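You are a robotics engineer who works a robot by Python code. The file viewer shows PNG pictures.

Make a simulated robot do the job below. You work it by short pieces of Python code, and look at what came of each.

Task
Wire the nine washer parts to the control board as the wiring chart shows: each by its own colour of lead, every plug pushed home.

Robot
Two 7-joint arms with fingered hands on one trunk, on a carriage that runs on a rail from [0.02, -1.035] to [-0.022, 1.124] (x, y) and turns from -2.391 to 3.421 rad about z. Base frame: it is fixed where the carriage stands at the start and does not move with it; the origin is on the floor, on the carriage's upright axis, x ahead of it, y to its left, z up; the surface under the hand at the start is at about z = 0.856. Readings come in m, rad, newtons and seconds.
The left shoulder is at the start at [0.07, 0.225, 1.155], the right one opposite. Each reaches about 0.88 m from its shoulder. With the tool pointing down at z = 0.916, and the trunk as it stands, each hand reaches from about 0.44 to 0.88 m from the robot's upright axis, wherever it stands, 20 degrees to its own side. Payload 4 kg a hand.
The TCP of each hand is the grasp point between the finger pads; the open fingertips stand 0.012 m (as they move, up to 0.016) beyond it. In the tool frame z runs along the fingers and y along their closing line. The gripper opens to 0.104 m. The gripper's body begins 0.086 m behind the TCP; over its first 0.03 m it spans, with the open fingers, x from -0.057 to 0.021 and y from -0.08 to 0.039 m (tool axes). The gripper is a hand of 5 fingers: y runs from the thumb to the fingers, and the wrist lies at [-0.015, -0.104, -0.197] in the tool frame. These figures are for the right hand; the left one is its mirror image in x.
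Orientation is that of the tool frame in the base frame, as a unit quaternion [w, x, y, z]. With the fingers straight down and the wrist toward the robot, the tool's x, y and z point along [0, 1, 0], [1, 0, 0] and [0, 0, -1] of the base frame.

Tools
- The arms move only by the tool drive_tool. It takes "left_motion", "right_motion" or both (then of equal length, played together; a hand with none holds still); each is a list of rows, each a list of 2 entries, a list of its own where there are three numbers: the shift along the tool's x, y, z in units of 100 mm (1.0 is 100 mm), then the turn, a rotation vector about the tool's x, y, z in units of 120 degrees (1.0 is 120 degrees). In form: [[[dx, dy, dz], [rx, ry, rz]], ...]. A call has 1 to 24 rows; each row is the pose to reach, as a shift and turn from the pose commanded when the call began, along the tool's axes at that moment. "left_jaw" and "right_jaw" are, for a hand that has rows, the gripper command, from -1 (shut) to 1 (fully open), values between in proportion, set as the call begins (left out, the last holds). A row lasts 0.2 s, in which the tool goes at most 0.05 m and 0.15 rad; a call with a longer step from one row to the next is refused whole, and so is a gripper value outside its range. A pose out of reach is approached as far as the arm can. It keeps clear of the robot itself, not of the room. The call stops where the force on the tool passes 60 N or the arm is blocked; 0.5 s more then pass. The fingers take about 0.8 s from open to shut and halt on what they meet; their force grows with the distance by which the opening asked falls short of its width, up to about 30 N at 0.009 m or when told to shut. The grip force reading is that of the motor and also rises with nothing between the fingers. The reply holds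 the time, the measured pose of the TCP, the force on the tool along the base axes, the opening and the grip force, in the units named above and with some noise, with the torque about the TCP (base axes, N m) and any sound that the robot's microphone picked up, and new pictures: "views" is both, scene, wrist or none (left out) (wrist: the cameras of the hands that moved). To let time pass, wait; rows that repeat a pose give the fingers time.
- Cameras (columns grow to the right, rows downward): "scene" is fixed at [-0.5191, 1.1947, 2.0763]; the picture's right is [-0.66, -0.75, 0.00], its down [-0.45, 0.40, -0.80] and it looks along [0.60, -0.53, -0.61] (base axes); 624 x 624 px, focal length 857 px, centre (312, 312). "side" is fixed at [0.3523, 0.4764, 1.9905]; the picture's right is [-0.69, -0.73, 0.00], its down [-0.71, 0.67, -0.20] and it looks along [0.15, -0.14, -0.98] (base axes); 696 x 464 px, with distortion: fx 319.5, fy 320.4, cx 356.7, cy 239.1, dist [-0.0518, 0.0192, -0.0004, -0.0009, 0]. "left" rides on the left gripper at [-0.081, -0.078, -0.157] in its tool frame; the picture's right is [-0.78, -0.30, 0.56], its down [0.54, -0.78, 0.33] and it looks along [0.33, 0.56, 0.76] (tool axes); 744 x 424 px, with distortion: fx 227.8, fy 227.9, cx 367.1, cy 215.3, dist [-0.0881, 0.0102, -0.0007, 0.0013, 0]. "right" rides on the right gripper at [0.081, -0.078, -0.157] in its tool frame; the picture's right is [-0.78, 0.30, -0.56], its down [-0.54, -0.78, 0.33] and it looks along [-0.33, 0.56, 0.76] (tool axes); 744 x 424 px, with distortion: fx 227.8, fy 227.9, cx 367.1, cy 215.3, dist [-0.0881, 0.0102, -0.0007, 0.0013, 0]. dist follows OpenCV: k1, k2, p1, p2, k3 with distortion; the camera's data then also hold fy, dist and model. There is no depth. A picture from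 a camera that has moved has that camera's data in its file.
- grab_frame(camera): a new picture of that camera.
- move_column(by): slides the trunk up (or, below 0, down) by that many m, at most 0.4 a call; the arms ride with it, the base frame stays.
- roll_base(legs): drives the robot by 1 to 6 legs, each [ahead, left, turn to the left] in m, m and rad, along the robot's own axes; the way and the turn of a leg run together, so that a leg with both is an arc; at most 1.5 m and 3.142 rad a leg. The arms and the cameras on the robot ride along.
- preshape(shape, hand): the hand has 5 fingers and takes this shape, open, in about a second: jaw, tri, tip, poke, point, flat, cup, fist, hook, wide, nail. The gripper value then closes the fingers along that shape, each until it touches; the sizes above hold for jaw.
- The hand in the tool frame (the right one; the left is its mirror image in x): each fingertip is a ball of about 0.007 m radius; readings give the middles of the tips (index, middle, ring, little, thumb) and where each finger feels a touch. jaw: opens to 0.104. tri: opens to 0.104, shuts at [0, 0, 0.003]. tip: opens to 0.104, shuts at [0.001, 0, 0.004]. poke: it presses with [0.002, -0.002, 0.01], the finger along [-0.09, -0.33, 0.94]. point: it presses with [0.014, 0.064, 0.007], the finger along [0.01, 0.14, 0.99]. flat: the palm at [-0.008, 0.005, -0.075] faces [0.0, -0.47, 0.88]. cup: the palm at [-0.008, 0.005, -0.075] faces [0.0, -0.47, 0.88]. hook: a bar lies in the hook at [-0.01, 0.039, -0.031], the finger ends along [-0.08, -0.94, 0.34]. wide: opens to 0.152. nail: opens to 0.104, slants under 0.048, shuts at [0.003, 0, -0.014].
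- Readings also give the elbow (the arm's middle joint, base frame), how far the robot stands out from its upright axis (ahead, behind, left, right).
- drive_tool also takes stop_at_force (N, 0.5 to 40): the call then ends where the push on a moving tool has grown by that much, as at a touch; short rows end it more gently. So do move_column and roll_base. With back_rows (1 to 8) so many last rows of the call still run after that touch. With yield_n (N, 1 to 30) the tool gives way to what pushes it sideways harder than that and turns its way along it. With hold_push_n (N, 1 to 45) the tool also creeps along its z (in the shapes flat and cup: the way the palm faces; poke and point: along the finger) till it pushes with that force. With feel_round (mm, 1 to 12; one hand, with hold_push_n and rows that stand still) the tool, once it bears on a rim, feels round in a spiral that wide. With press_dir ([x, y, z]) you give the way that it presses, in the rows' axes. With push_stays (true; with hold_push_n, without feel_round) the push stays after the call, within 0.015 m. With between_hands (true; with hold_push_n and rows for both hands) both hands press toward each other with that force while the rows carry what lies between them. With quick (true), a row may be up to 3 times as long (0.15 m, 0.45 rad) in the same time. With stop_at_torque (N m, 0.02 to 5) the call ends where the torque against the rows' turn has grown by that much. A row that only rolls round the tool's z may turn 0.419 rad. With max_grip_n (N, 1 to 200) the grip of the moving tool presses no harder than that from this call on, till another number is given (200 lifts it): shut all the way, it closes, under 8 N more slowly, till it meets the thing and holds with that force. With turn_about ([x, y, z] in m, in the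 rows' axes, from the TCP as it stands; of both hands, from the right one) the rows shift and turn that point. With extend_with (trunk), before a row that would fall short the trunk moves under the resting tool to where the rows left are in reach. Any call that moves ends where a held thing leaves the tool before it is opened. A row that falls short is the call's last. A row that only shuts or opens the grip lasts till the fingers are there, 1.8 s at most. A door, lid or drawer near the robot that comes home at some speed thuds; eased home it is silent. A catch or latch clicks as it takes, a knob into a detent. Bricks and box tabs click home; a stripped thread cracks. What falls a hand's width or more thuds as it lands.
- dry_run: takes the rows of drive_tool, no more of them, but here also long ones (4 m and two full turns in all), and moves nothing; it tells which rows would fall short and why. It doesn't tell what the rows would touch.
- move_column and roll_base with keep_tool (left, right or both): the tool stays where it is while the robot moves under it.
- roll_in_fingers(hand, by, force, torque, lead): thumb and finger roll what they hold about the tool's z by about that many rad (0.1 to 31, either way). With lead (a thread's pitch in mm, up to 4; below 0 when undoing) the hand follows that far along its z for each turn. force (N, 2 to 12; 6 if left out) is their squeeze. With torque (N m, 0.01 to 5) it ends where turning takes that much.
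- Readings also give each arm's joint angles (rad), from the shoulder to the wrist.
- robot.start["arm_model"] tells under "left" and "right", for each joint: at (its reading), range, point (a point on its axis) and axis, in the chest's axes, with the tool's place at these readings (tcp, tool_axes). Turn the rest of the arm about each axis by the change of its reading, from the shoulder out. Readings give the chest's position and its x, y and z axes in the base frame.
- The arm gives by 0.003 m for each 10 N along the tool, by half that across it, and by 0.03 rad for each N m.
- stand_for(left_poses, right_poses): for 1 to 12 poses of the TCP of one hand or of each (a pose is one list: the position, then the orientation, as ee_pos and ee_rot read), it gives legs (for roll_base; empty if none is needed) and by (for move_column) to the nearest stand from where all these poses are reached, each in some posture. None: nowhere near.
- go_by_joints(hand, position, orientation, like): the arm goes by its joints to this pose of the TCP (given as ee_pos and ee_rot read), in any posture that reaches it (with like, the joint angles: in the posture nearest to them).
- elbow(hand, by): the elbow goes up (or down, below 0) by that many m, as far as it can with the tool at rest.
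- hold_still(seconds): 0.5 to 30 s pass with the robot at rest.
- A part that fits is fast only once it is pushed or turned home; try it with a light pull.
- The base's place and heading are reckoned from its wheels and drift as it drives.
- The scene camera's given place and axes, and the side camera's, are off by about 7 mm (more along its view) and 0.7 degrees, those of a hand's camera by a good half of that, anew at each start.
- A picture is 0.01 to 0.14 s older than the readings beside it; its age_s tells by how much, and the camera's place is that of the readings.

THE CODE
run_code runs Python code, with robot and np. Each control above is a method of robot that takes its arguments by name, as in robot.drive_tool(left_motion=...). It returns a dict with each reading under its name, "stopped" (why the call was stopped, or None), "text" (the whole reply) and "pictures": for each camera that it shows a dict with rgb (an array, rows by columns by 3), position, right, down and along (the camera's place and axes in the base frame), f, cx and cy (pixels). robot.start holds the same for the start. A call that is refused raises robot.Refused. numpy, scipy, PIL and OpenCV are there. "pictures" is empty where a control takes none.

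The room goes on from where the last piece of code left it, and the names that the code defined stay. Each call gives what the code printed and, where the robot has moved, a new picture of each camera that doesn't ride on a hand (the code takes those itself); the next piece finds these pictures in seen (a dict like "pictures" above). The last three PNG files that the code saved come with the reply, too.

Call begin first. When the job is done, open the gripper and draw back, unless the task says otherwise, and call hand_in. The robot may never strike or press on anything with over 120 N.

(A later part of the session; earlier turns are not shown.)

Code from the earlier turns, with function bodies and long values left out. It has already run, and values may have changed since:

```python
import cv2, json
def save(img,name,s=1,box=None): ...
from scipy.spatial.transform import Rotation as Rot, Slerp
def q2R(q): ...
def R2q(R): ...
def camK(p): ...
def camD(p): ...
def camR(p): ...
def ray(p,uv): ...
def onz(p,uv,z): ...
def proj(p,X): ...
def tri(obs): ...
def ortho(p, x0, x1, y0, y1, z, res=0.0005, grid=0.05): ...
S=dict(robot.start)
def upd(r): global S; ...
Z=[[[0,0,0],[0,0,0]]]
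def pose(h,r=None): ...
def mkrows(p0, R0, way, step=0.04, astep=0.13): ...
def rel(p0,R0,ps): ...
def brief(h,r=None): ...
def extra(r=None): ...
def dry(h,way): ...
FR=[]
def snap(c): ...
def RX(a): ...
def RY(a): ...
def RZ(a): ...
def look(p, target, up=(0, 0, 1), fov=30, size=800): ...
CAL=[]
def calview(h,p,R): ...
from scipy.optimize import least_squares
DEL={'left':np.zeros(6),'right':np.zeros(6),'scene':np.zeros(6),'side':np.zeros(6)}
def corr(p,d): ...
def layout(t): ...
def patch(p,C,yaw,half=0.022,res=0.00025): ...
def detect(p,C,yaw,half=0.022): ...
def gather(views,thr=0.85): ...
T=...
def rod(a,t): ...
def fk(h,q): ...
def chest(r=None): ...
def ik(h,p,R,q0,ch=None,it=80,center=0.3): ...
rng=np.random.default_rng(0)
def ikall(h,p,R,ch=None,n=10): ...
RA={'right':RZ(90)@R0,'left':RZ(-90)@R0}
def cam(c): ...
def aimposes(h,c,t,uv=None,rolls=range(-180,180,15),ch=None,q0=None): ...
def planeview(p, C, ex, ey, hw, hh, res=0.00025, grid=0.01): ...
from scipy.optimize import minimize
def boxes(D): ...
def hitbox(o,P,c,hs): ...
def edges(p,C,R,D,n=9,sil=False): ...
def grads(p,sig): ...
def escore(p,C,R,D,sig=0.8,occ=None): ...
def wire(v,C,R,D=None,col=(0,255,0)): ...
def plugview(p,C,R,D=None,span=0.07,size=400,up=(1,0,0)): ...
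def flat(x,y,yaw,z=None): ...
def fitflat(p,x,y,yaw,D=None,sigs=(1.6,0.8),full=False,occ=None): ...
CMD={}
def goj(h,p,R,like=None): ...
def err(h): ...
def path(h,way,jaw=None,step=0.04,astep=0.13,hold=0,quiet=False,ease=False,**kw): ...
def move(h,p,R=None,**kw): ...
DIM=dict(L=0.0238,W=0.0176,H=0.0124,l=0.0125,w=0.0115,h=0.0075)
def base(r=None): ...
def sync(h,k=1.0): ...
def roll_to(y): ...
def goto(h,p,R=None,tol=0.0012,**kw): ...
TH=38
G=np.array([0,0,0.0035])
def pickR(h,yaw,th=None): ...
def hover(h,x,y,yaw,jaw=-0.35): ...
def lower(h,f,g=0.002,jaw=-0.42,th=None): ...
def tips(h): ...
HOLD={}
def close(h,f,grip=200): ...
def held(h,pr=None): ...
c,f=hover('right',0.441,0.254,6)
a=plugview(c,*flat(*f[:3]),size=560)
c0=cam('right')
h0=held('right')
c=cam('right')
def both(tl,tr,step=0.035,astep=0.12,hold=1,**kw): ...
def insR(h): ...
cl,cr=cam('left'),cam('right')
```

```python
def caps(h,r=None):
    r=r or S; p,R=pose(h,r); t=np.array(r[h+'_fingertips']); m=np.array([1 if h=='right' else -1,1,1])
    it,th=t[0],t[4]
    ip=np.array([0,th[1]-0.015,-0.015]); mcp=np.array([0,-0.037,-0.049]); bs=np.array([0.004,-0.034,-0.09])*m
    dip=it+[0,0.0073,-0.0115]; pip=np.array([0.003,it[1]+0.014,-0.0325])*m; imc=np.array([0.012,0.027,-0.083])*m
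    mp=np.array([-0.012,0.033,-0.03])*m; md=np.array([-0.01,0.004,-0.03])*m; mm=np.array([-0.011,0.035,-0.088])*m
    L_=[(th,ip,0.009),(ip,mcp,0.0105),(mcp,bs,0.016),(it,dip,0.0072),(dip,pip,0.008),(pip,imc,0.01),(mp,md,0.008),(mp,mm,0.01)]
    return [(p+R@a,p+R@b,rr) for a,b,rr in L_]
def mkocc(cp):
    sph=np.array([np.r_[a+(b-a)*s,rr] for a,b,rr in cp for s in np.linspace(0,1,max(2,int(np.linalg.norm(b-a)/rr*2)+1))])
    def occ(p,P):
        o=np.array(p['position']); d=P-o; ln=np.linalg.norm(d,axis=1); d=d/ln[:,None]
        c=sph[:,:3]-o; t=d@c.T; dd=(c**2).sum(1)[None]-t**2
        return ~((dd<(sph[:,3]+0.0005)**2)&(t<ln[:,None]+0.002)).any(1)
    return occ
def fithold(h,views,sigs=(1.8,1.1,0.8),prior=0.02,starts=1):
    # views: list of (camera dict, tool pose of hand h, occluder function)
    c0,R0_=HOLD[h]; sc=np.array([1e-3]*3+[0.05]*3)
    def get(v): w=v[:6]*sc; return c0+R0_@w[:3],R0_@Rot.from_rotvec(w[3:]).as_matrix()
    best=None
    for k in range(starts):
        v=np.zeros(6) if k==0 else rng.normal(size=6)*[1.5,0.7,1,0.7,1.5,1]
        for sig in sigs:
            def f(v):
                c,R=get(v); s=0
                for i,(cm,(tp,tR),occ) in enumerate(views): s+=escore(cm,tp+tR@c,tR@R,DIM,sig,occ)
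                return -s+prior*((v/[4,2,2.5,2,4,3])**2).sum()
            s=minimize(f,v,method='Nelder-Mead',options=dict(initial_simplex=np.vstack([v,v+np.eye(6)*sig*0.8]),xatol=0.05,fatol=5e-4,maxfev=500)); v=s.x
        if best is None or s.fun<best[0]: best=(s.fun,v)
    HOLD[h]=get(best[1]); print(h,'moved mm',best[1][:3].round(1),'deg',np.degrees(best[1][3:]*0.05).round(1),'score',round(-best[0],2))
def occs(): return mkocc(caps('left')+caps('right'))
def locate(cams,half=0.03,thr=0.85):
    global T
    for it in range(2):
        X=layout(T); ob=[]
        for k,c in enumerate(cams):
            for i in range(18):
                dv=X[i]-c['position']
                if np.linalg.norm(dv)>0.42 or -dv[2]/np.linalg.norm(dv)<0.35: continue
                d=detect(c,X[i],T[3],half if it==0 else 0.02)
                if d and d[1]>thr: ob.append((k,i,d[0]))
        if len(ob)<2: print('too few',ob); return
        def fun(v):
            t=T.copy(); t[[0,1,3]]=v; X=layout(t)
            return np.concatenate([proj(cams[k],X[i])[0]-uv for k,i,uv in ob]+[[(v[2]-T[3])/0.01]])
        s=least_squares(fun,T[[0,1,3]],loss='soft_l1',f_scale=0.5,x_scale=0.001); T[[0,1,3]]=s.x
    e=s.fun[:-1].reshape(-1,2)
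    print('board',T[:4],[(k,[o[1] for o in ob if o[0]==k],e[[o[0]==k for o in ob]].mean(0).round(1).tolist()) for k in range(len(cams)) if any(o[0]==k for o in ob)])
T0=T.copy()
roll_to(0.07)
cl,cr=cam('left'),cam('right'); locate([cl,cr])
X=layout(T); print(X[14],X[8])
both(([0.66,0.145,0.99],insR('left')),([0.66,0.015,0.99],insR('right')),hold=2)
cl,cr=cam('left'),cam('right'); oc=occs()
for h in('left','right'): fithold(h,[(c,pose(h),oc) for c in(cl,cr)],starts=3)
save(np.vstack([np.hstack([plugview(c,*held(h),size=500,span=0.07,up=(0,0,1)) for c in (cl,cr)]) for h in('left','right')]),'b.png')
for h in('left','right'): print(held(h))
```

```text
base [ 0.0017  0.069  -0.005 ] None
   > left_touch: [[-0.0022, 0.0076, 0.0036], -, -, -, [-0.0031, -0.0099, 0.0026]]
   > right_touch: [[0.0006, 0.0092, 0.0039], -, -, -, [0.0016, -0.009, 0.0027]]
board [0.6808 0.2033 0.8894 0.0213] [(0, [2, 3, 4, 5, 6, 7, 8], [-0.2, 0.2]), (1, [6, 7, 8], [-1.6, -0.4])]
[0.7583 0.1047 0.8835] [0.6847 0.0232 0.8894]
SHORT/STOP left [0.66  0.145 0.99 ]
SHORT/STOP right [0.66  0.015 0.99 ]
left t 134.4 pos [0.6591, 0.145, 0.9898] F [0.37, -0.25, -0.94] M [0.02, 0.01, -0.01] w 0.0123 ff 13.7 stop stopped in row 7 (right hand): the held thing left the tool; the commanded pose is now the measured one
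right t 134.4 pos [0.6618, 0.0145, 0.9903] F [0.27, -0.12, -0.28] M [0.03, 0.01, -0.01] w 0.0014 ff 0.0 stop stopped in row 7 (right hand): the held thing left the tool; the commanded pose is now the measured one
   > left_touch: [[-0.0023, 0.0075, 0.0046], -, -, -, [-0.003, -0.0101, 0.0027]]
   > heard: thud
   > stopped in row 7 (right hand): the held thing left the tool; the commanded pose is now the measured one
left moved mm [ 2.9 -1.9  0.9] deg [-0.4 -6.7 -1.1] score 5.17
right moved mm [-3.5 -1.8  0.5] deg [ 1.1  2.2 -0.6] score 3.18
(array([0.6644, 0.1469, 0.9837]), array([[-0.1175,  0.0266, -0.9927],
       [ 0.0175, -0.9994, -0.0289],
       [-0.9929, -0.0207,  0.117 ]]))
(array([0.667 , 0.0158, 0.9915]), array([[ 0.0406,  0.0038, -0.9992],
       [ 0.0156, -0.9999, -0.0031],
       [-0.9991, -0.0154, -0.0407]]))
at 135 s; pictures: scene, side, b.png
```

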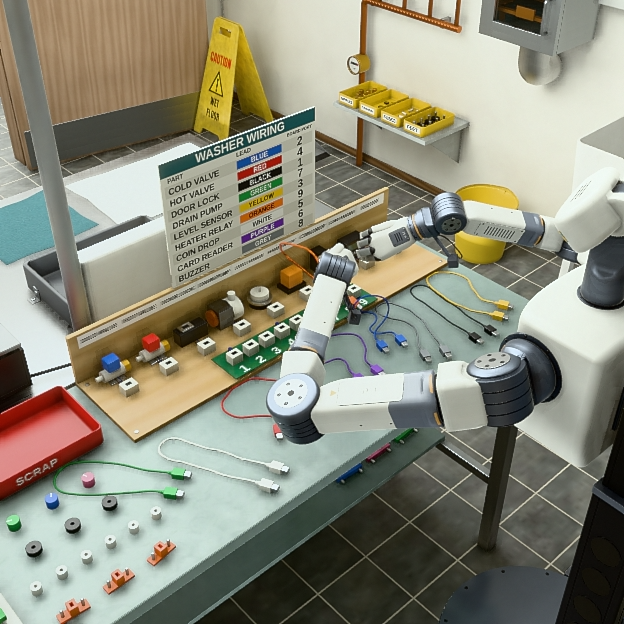

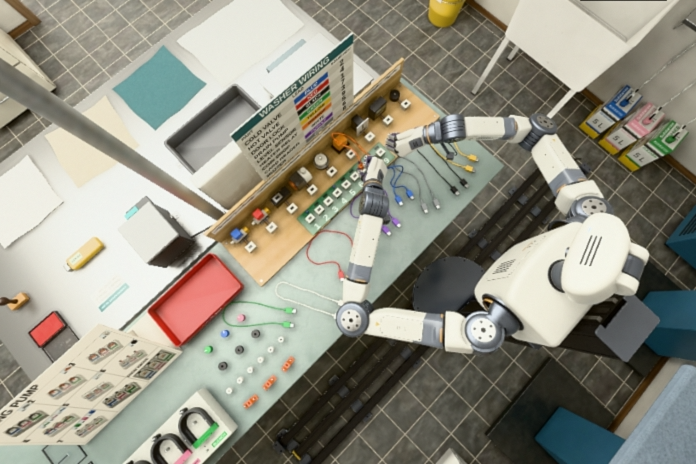

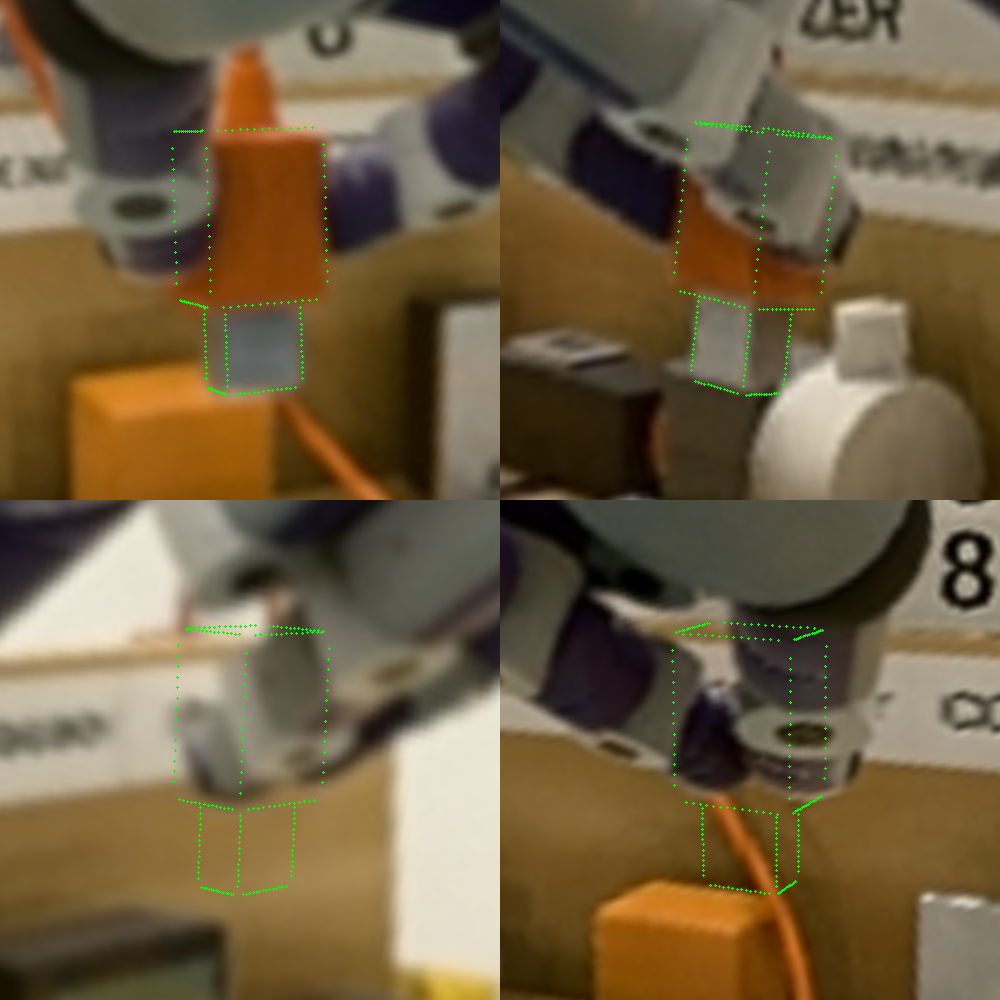

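```python
def crop(p,h,s=5):
    cx=360 if h=='right' else 374
    return cv2.resize(p['rgb'][222:292,cx-35:cx+35],None,fx=s,fy=s,interpolation=cv2.INTER_CUBIC)
fl=[p for p in FR if p.get('hand')=='left'][-5:]; fr_=[p for p in FR if p.get('hand')=='right'][-5:]
save(np.vstack([np.hstack([crop(p,'left') for p in fl]),np.hstack([crop(p,'right') for p in fr_])]),'a.png')
save(np.vstack([cl['rgb'],cr['rgb']]),'b.png',1.7)
```

```text
at 135 s; pictures: a.png, b.png
```

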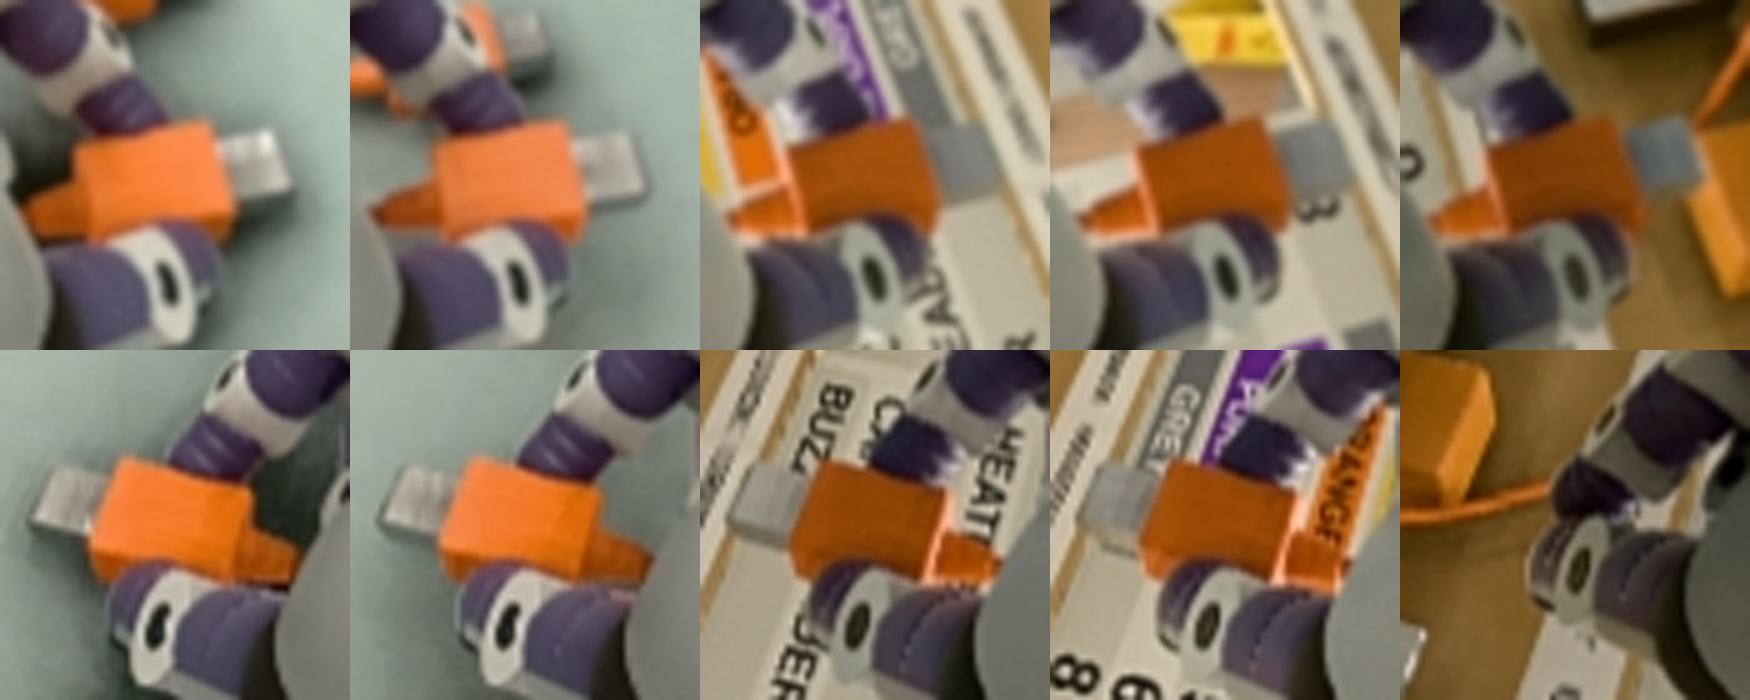

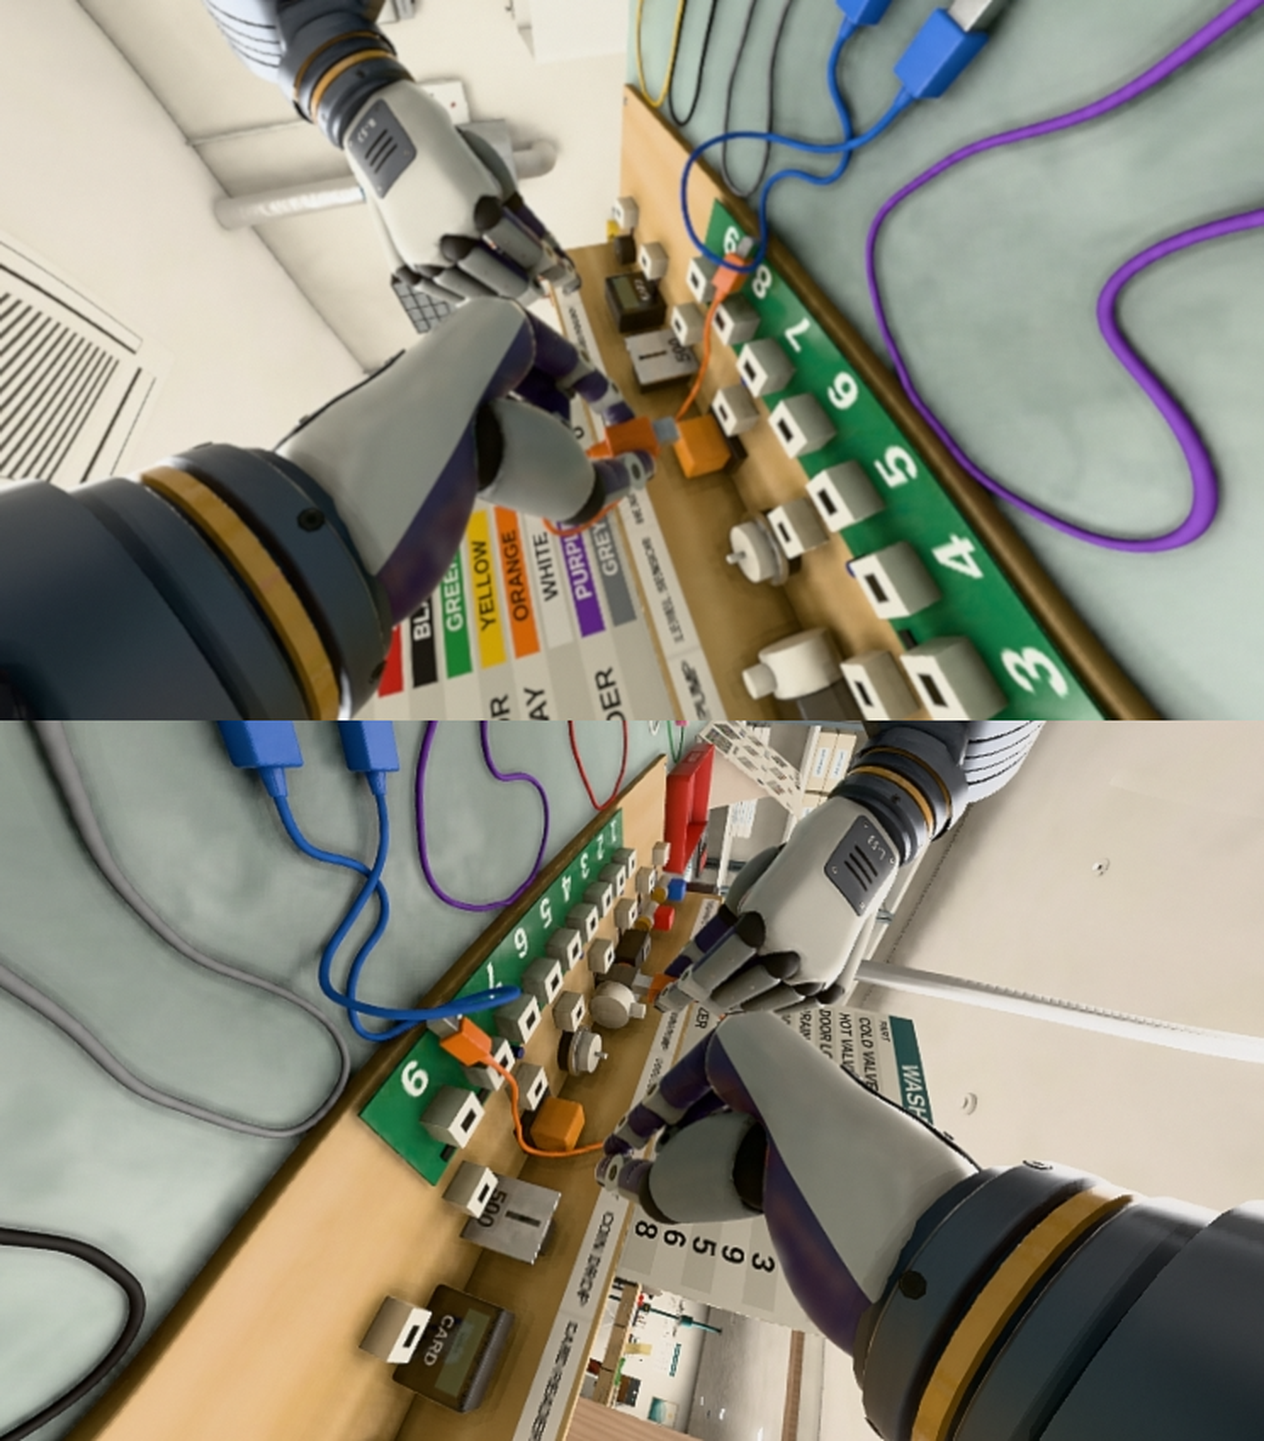

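```python
C_,R_=HOLD['left']
for t in([-0.0023,0.0075,0.0046],[-0.003,-0.0101,0.0027]): print('contact in plug frame',R_.T@(np.array(t)-C_)*1000)
SD=dict(L=0.018,W=0.029,H=0.025,l=0.0003,w=0.0135,h=0.0095)
def sockpose(top,yaw,D=None):
    D=D or SD; return np.array(top)-[0,0,D['L']/2],RZ(np.degrees(yaw))@np.array([[0,0,-1.],[0,1,0],[1,0,0]])
X0=layout(T0); its=[]
for k,i in[(0,6),(0,14),(0,7),(2,8),(2,14),(3,13),(3,5),(11,14),(12,14),(12,6)]:
    c=corr(CAL[k],DEL[CAL[k]['hand']]); d=detect(c,X0[i],T0[3])
    if d: its.append((c,d[2],i))
ks=['L','W','H','w','h']
for sel in(lambda i:i<9,lambda i:i>=9):
    def f(v):
        D=dict(SD,**dict(zip(ks,v/1000))); return -sum(escore(c,*sockpose(P,T0[3],D),D) for c,P,i in its if sel(i))
    v=np.array([SD[k] for k in ks])*1000
    s=minimize(f,v,method='Nelder-Mead',options=dict(initial_simplex=np.vstack([v,v+np.eye(5)*1.2]),xatol=0.03,fatol=1e-4)); print(s.x)
SD=dict(SD,**dict(zip(ks,s.x/1000)))
ims=[plugview(c,*sockpose(P,T0[3]),SD,size=350) for c,P,i in its]
save(np.vstack([np.hstack(ims[:5]),np.hstack(ims[-5:])]),'a.png')
```

```text
contact in plug frame [-1.2613  9.2053  3.4422]
contact in plug frame [-1.3345 -8.4229  5.2034]
[20.4552 27.7013 23.9122 12.8525  8.7337]
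[ 0.7626 31.9285 26.1133 12.7297  8.3875]
at 135 s; pictures: a.png
```

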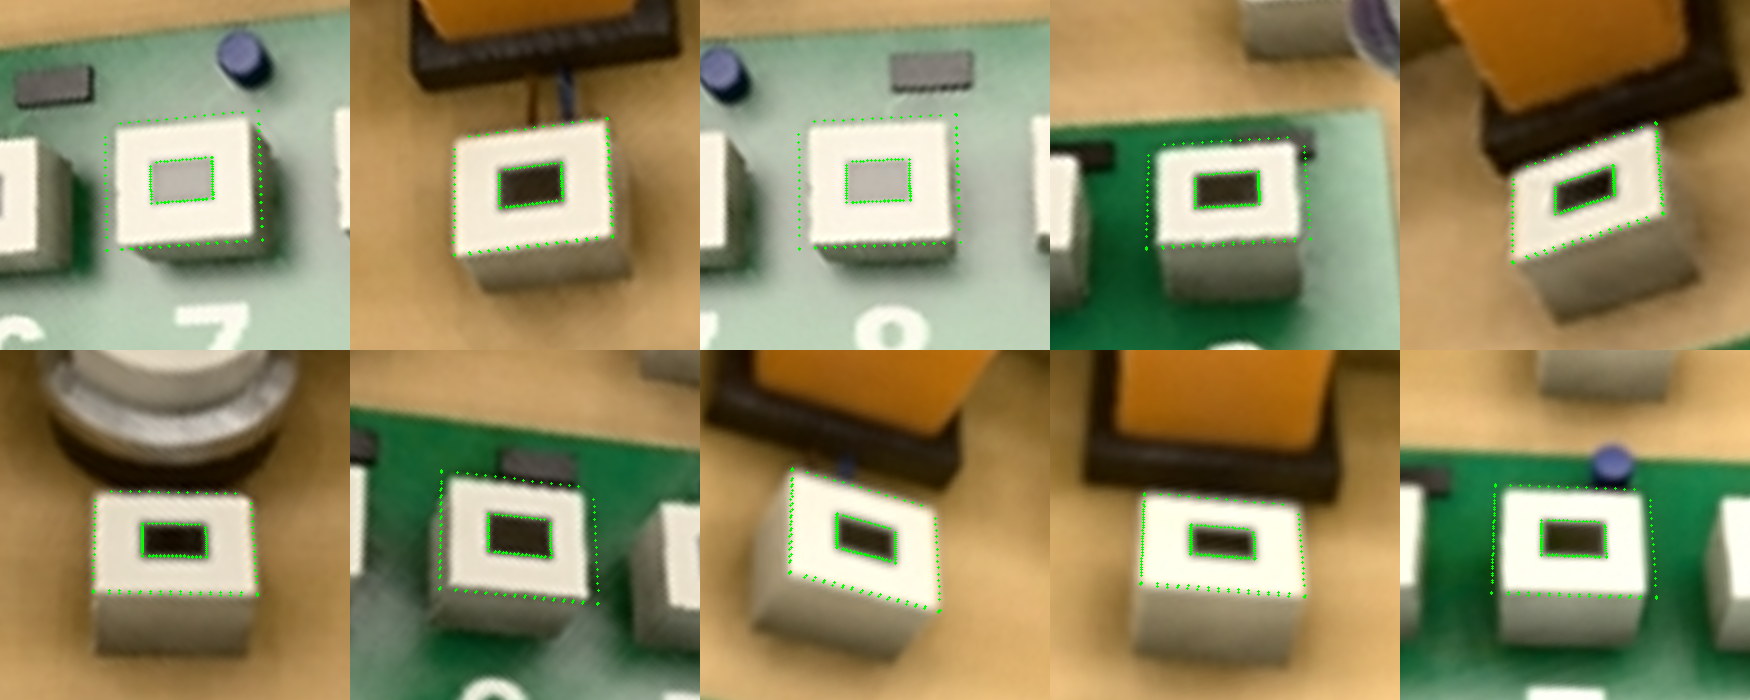

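```python
SDP=dict(L=0.0205,W=0.0278,H=0.024,l=0.0003,w=0.0128,h=0.0086); SDQ=dict(L=0.0205,W=0.032,H=0.0261,l=0.0003,w=0.0128,h=0.0086)
TIPL=DIM['L']/2+0.013
def plugR(): return RZ(np.degrees(T[3]))@np.array([[0,0,-1.],[0,-1,0],[-1,0,0]])
def toolfor(h,tip,Rp=None):
    Rp=plugR() if Rp is None else Rp
    R=Rp@HOLD[h][1].T; C=np.array(tip)-Rp[:,0]*TIPL
    return C-R@HOLD[h][0],R
def tipof(h):
    C,R=held(h); return C+R[:,0]*TIPL
def fitsock(c,i,top,occ):
    D=SDP if i<9 else SDQ; a=np.array(top)-c['position']; a/=np.linalg.norm(a); e1=np.cross(a,[0,0,1]); e1/=np.linalg.norm(e1); e2=np.cross(e1,a)
    v=np.zeros(2)
    for sig in(2,1.2,0.8):
        f=lambda v:-escore(c,*sockpose(top+(v[0]*e1+v[1]*e2)/1000,T[3],D),D,sig,occ)
        s=minimize(f,v,method='Nelder-Mead',options=dict(initial_simplex=np.vstack([v,v+np.eye(2)*sig]),xatol=0.03,fatol=1e-4)); v=s.x
    return top+(v[0]*e1+v[1]*e2)/1000,v
def align(h,i,name='a.png',starts=2,cams=None):
    cs=cams or [cam('left'),cam('right')]; oc=occs(); top=layout(T)[i]; D=SDP if i<9 else SDQ
    # shift each camera so that it sees the socket at its layout place
    cs2=[]
    for c in cs:
        t,v=fitsock(c,i,top,oc); print('socket seen off by',v.round(1),end='; ')
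        c2=dict(c); cs2.append((c,t))
    fithold(h,[(c,pose(h),oc) for c in cs],starts=starts)
    so,e=tri([(c,proj(c,t)[0]) for c,t in cs2])
    C,R=held(h); tip=tipof(h)
    print('socket-layout',((so-top)*1000).round(1),np.round(e,1),'tip-socket',((tip-so)*1000).round(1),'rot',np.degrees(Rot.from_matrix(R@plugR().T).as_rotvec()).round(1))
    ims=[]
    for c,t in cs2:
        v=look(c,top+[0,0,0.012],(0,0,1),np.degrees(2*np.arctan(0.045/np.linalg.norm(top-c['position']))),640)
        v['rgb']=wire(v,C,R); ims.append(wire(v,*sockpose(t,T[3],D),D,(255,0,255)))
    save(np.hstack(ims),name)
    return so
X=layout(T)
move('right',[0.72,-0.04,0.98],jaw=-0.4,quiet=True)
p,R=toolfor('left',X[14]+[0,0,0.05]); goto('left',p,R,step=0.02,tol=0.005)
p,R=toolfor('left',X[14]+[0,0,0.006]); goto('left',p,R,step=0.012); brief('left'); extra()
so=align('left',14)
```

```text
left t 140.9 pos [0.7524, 0.1036, 0.9201] F [0.7, 0.0, -0.1] M [0.03, 0.01, 0.01] w 0.0127 ff 13.3 stop None
   > left_touch: [[-0.0024, 0.0076, 0.0045], -, -, -, [-0.0034, -0.0104, 0.0026]]
socket seen off by [-1.3 -0.7]; socket seen off by [ 1.2 -0. ]; left moved mm [1.4 0.  0.1] deg [ 1.7 -0.1 -0.4] score 4.67
socket-layout [ 2.1  0.6 -0.9] [0.2 0.1] tip-socket [-2.   0.2  5.8] rot [ 0.4  0.1 -1.7]
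at 141 s; pictures: scene, side, a.png
```

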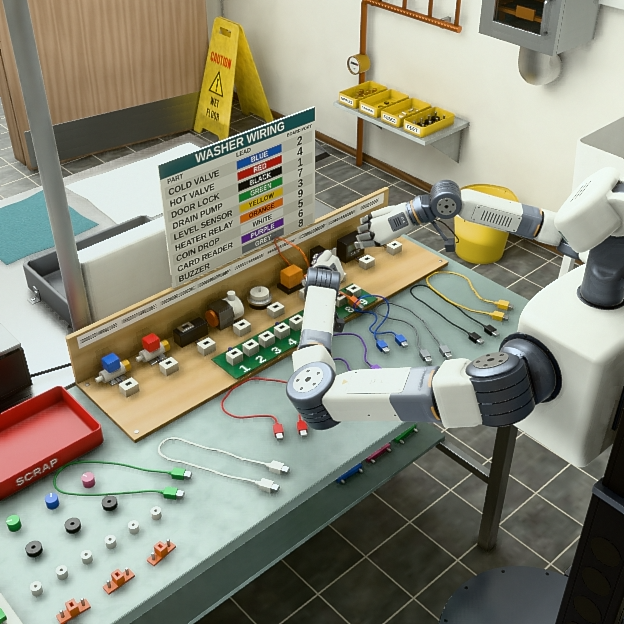

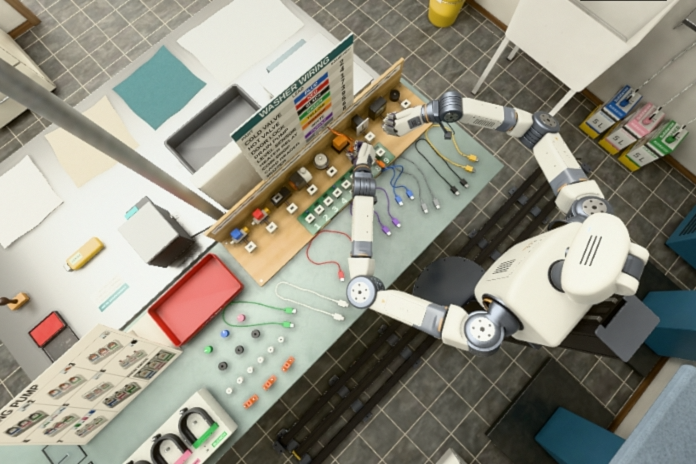

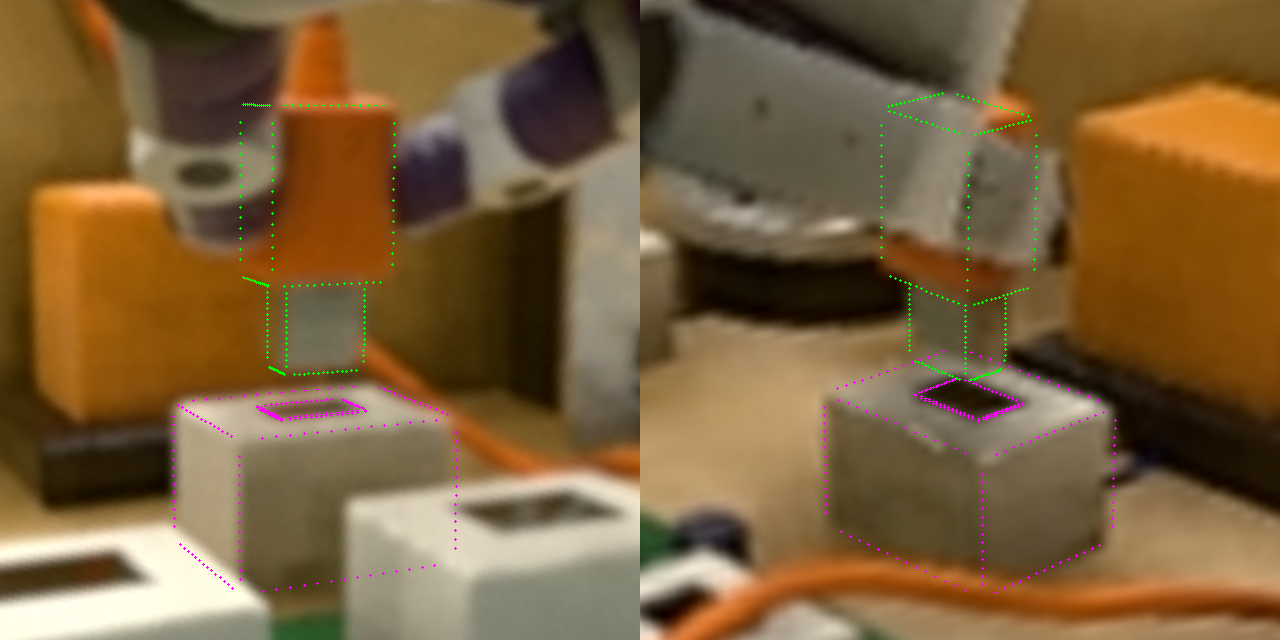

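```python
def nudge(h,d,rot=None,**kw):
    p,R=CMD[h]
    if rot is not None:
        Q=Rot.from_rotvec(np.radians(rot)).as_matrix(); t=tipof(h); p=t+Q@(p-t); R=Q@R
    return move(h,p+np.array(d),R,quiet=True,**kw)
def stat(h,so,tag=''):
    print(tag,'tip-socket',((tipof(h)-so)*1000).round(1),'F',S.get(h+'_mean force',S[h+'_wrist_force']),'w',S[h+'_gripper_width'],'ff',S[h+'_finger_force'],S.get(h+'_touch'),[l for l in S['text'].split('\n') if l.startswith('heard') or 'felt' in l or 'sank' in l],(S['stopped'] or '')[:90])
d=so-tipof('left'); nudge('left',[d[0],d[1],-0.003],rot=[0,0,1.2],hold=1); stat('left',so)
nudge('left',[0,0,-0.018],step=0.0015,stop_at_force=4); stat('left',so); extra()
so2=align('left',14,starts=1)
```

```text
tip-socket [-1.7 -1.6  3.3] F [0.7, 0.3, 0.9] w 0.0127 ff 13.6 [[-0.0013, 0.0082, 0.0037], None, None, None, [-0.0026, -0.0104, 0.0028]] [] 
 tip-socket [ 0.2 -0.4 -5.5] F [-1.0, 1.0, 1.4] w 0.0109 ff 27.2 [[-0.0014, 0.0082, 0.0047], None, None, None, [-0.0022, -0.0099, 0.0033]] [] stopped in row 10 (left hand): the force on the tool changed by as much as was asked; the 
   > left_touch: [[-0.0014, 0.0082, 0.0047], -, -, -, [-0.0022, -0.0099, 0.0033]]
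   > stopped in row 10 (left hand): the force on the tool changed by as much as was asked; the commanded pose now lies on the row's line, as far along as the tool got
socket seen off by [-1.  -0.1]; socket seen off by [ 1.2 -0.4]; left moved mm [-1.3  0.1 -0.7] deg [ 0.3 -5.3 -1.7] score 4.39
socket-layout [ 1.8  0.2 -0.6] [0.4 0.2] tip-socket [-1.1  0.5 -4.3] rot [ 1.9  5.4 -0.9]
at 144 s; pictures: scene, side, a.png
```

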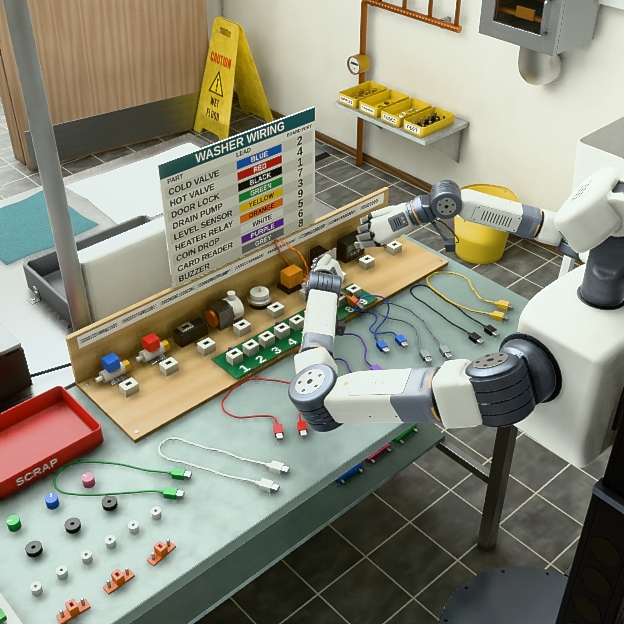

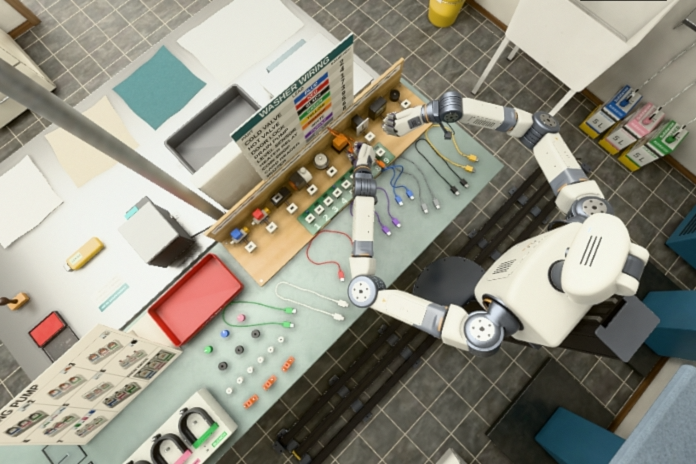

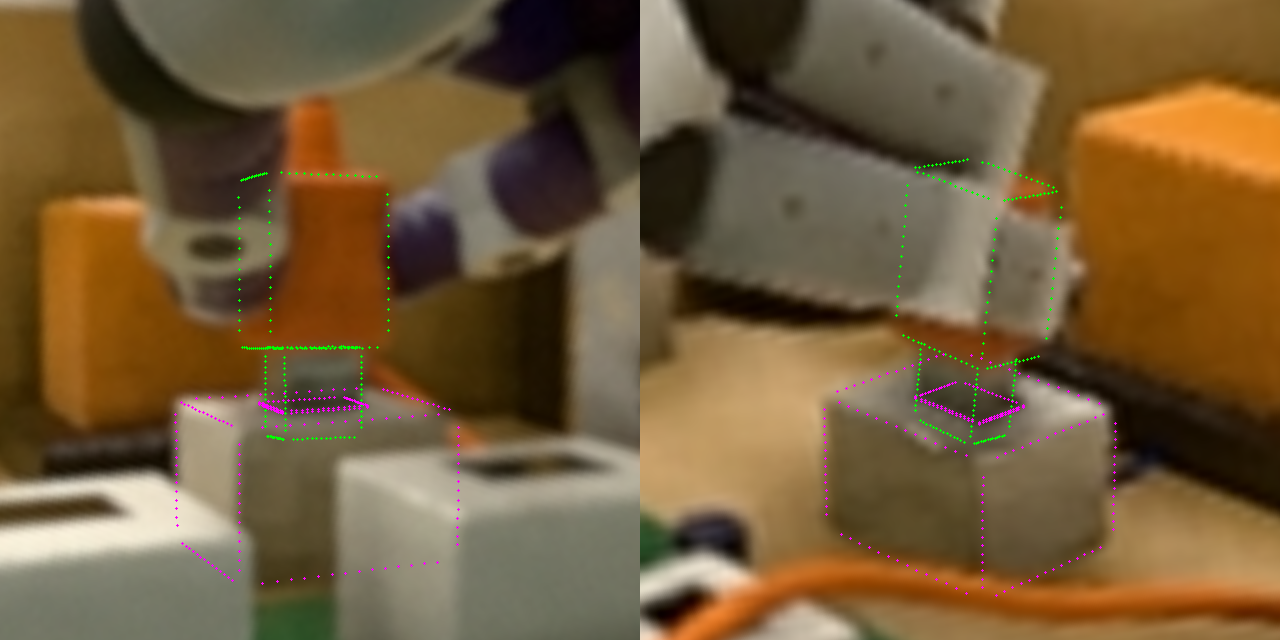

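```python
def push(h,F,rows=6,**kw):
    d=CMD[h][1].T@np.array([0,0,-1.])
    r=upd(robot.drive_tool(**{h+'_motion':Z*rows},hold_push_n=F,press_dir=d.tolist(),**kw)); CMD[h]=pose(h); return r
push('left',8); stat('left',so); extra()
push('left',14); stat('left',so); extra()
so2=align('left',14,starts=1)
```

```text
tip-socket [-1.3  0.5 -8. ] F [-2.25, 1.73, 4.21] w 0.0102 ff 29.9 [[-0.0001, 0.0078, 0.0036], None, None, None, [-0.0009, -0.01, 0.0036]] [] 
   > left_touch: [[-0.0001, 0.0078, 0.0036], -, -, -, [-0.0009, -0.01, 0.0036]]
 tip-socket [ -3.4  -0.2 -11.7] F [-2.84, 1.72, 9.54] w 0.0102 ff 29.9 [[0.0005, 0.0096, 0.0039], None, None, None, [0.0011, -0.0096, 0.0019]] [] 
   > left_touch: [[0.0005, 0.0096, 0.0039], -, -, -, [0.0011, -0.0096, 0.0019]]
socket seen off by [-0.4 -0.3]; socket seen off by [1.4 1.1]; left moved mm [-4.2  1.2 -1.7] deg [ 7.7  1.5 -0.4] score 3.65
socket-layout [ 1.9 -0.1  0. ] [0.7 0.4] tip-socket [-0.5 -0.7 -8.7] rot [ 1.8  3.4 -8.7]
at 147 s; pictures: scene, side, a.png
```

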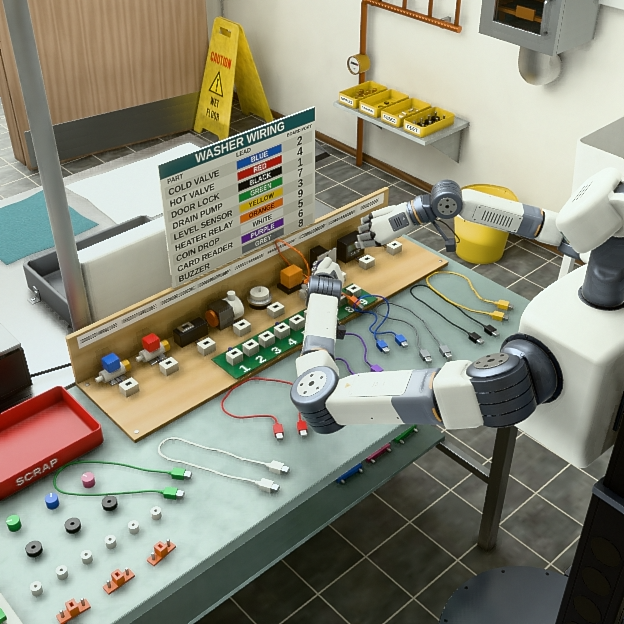

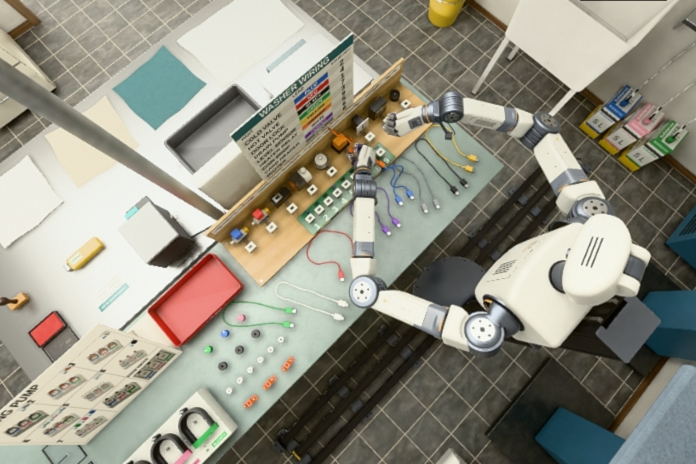

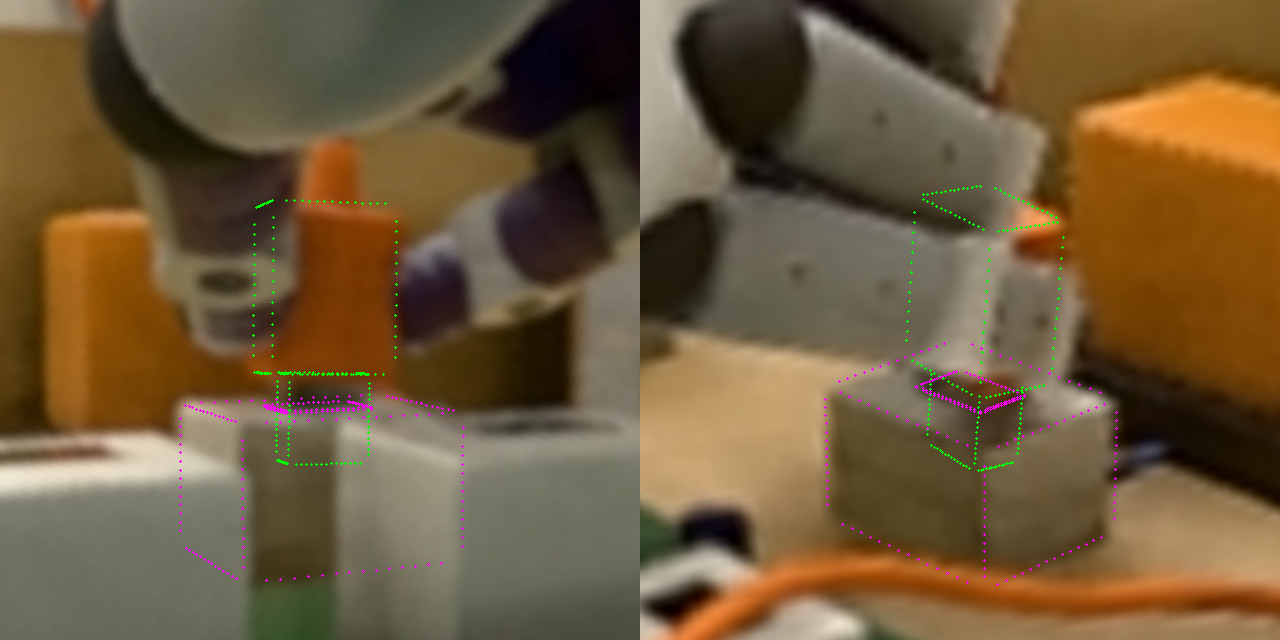

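```python
def regrip(h,so,gap,up=0.0165,R=None,jaw=-0.52):
    move(h,CMD[h][0],jaw=jaw,hold=2,quiet=True); sync(h)
    R=insR(h) if R is None else R
    p=np.array(so)+[0,0,gap+up]-R@(G+[0,-0.001,0])
    goto(h,p,R,step=0.005,astep=0.05)
    Rp=plugR(); C=np.array(so)+[0,0,gap+DIM['L']/2]
    pp,RR=pose(h); HOLD[h]=(RR.T@(C-pp),RR.T@Rp)
regrip('left',so,0.0043); stat('left',so)
so2=align('left',14,starts=1)
```

```text
tip-socket [ 0.   0.  -8.7] F [0.8, -0.1, 0.9] w 0.0258 ff 0.1 None [] 
socket seen off by [-0.6  0.1]; socket seen off by [0.8 0.8]; left moved mm [-2.1  0.5  1.8] deg [-1.   6.9 -4. ] score 4.16
socket-layout [1.2 0.2 0.1] [0.4 0.2] tip-socket [ 2.1  1.6 -7.5] rot [ 4.1 -6.9  1. ]
at 153 s; pictures: scene, side, a.png
```

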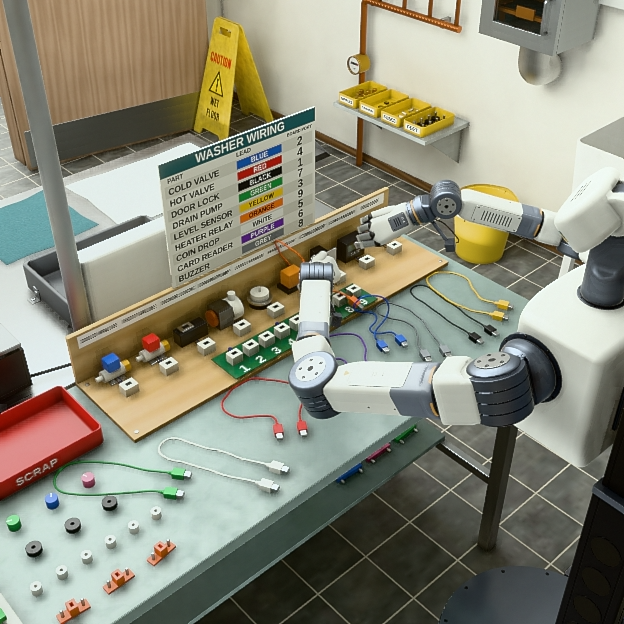

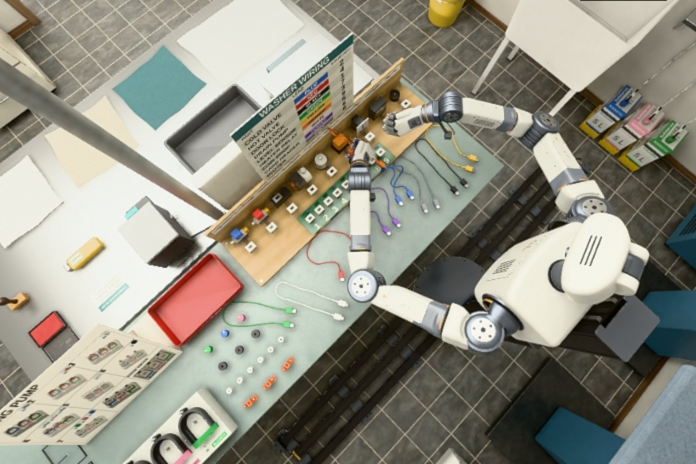

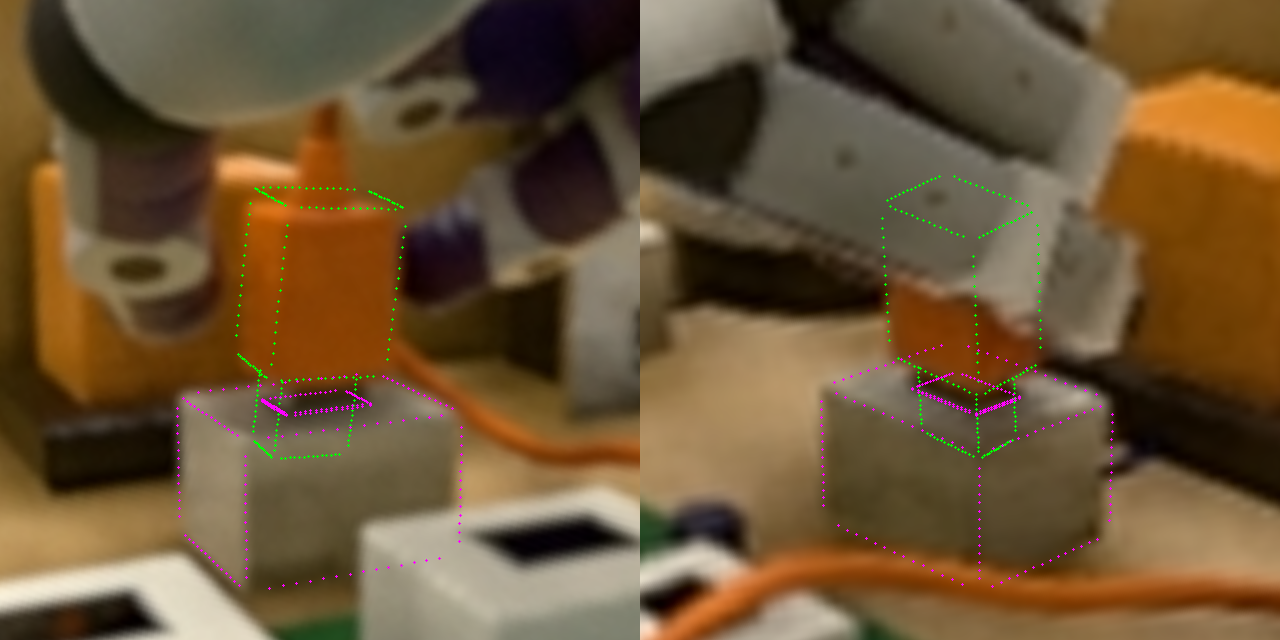

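```python
Rp=plugR(); C=np.array(so)+[0,0,0.0045+DIM['L']/2]
move('left',CMD['left'][0],jaw=-1,hold=3,quiet=True)
pp,RR=pose('left'); HOLD['left']=(RR.T@(C-pp),RR.T@Rp); stat('left',so)
for F in(10,14,18):
    push('left',F,rows=5); stat('left',so,F)
so2=align('left',14,starts=1)
```

```text
tip-socket [ 0.   0.  -8.5] F [0.61, -0.25, 0.17] w 0.0105 ff 30.8 [[-0.001, 0.0091, 0.0042], None, None, None, [0.0, -0.0099, 0.0025]] [] 
10 tip-socket [ -1.4   0.2 -11.4] F [0.64, -0.3, 6.69] w 0.0104 ff 29.7 [[-0.0004, 0.0098, 0.0038], None, None, None, [0.0016, -0.0076, 0.0015]] [] 
14 tip-socket [  0.3   0.4 -13.9] F [1.03, -0.31, 10.6] w 0.0105 ff 30.0 [[-0.0013, 0.0093, 0.0043], None, None, None, [0.0008, -0.0086, 0.0018]] ['heard: snap'] 
18 tip-socket [ -1.4   0.9 -13.9] F [1.78, 0.52, 15.41] w 0.0106 ff 30.2 [[0.0003, 0.0089, 0.004], None, None, None, [0.001, -0.0087, 0.0024]] [] 
socket seen off by [-0.7 -0.5]; socket seen off by [2.1 0.8]; left moved mm [-4.4  0.2  1.8] deg [ 3.1 27.7 -3.5] score 3.95
socket-layout [ 2.6 -0.2 -0.5] [0.7 0.4] tip-socket [ 7.8  2.8 -6.9] rot [  3.7 -28.6  -3. ]
at 158 s; pictures: scene, side, a.png
```

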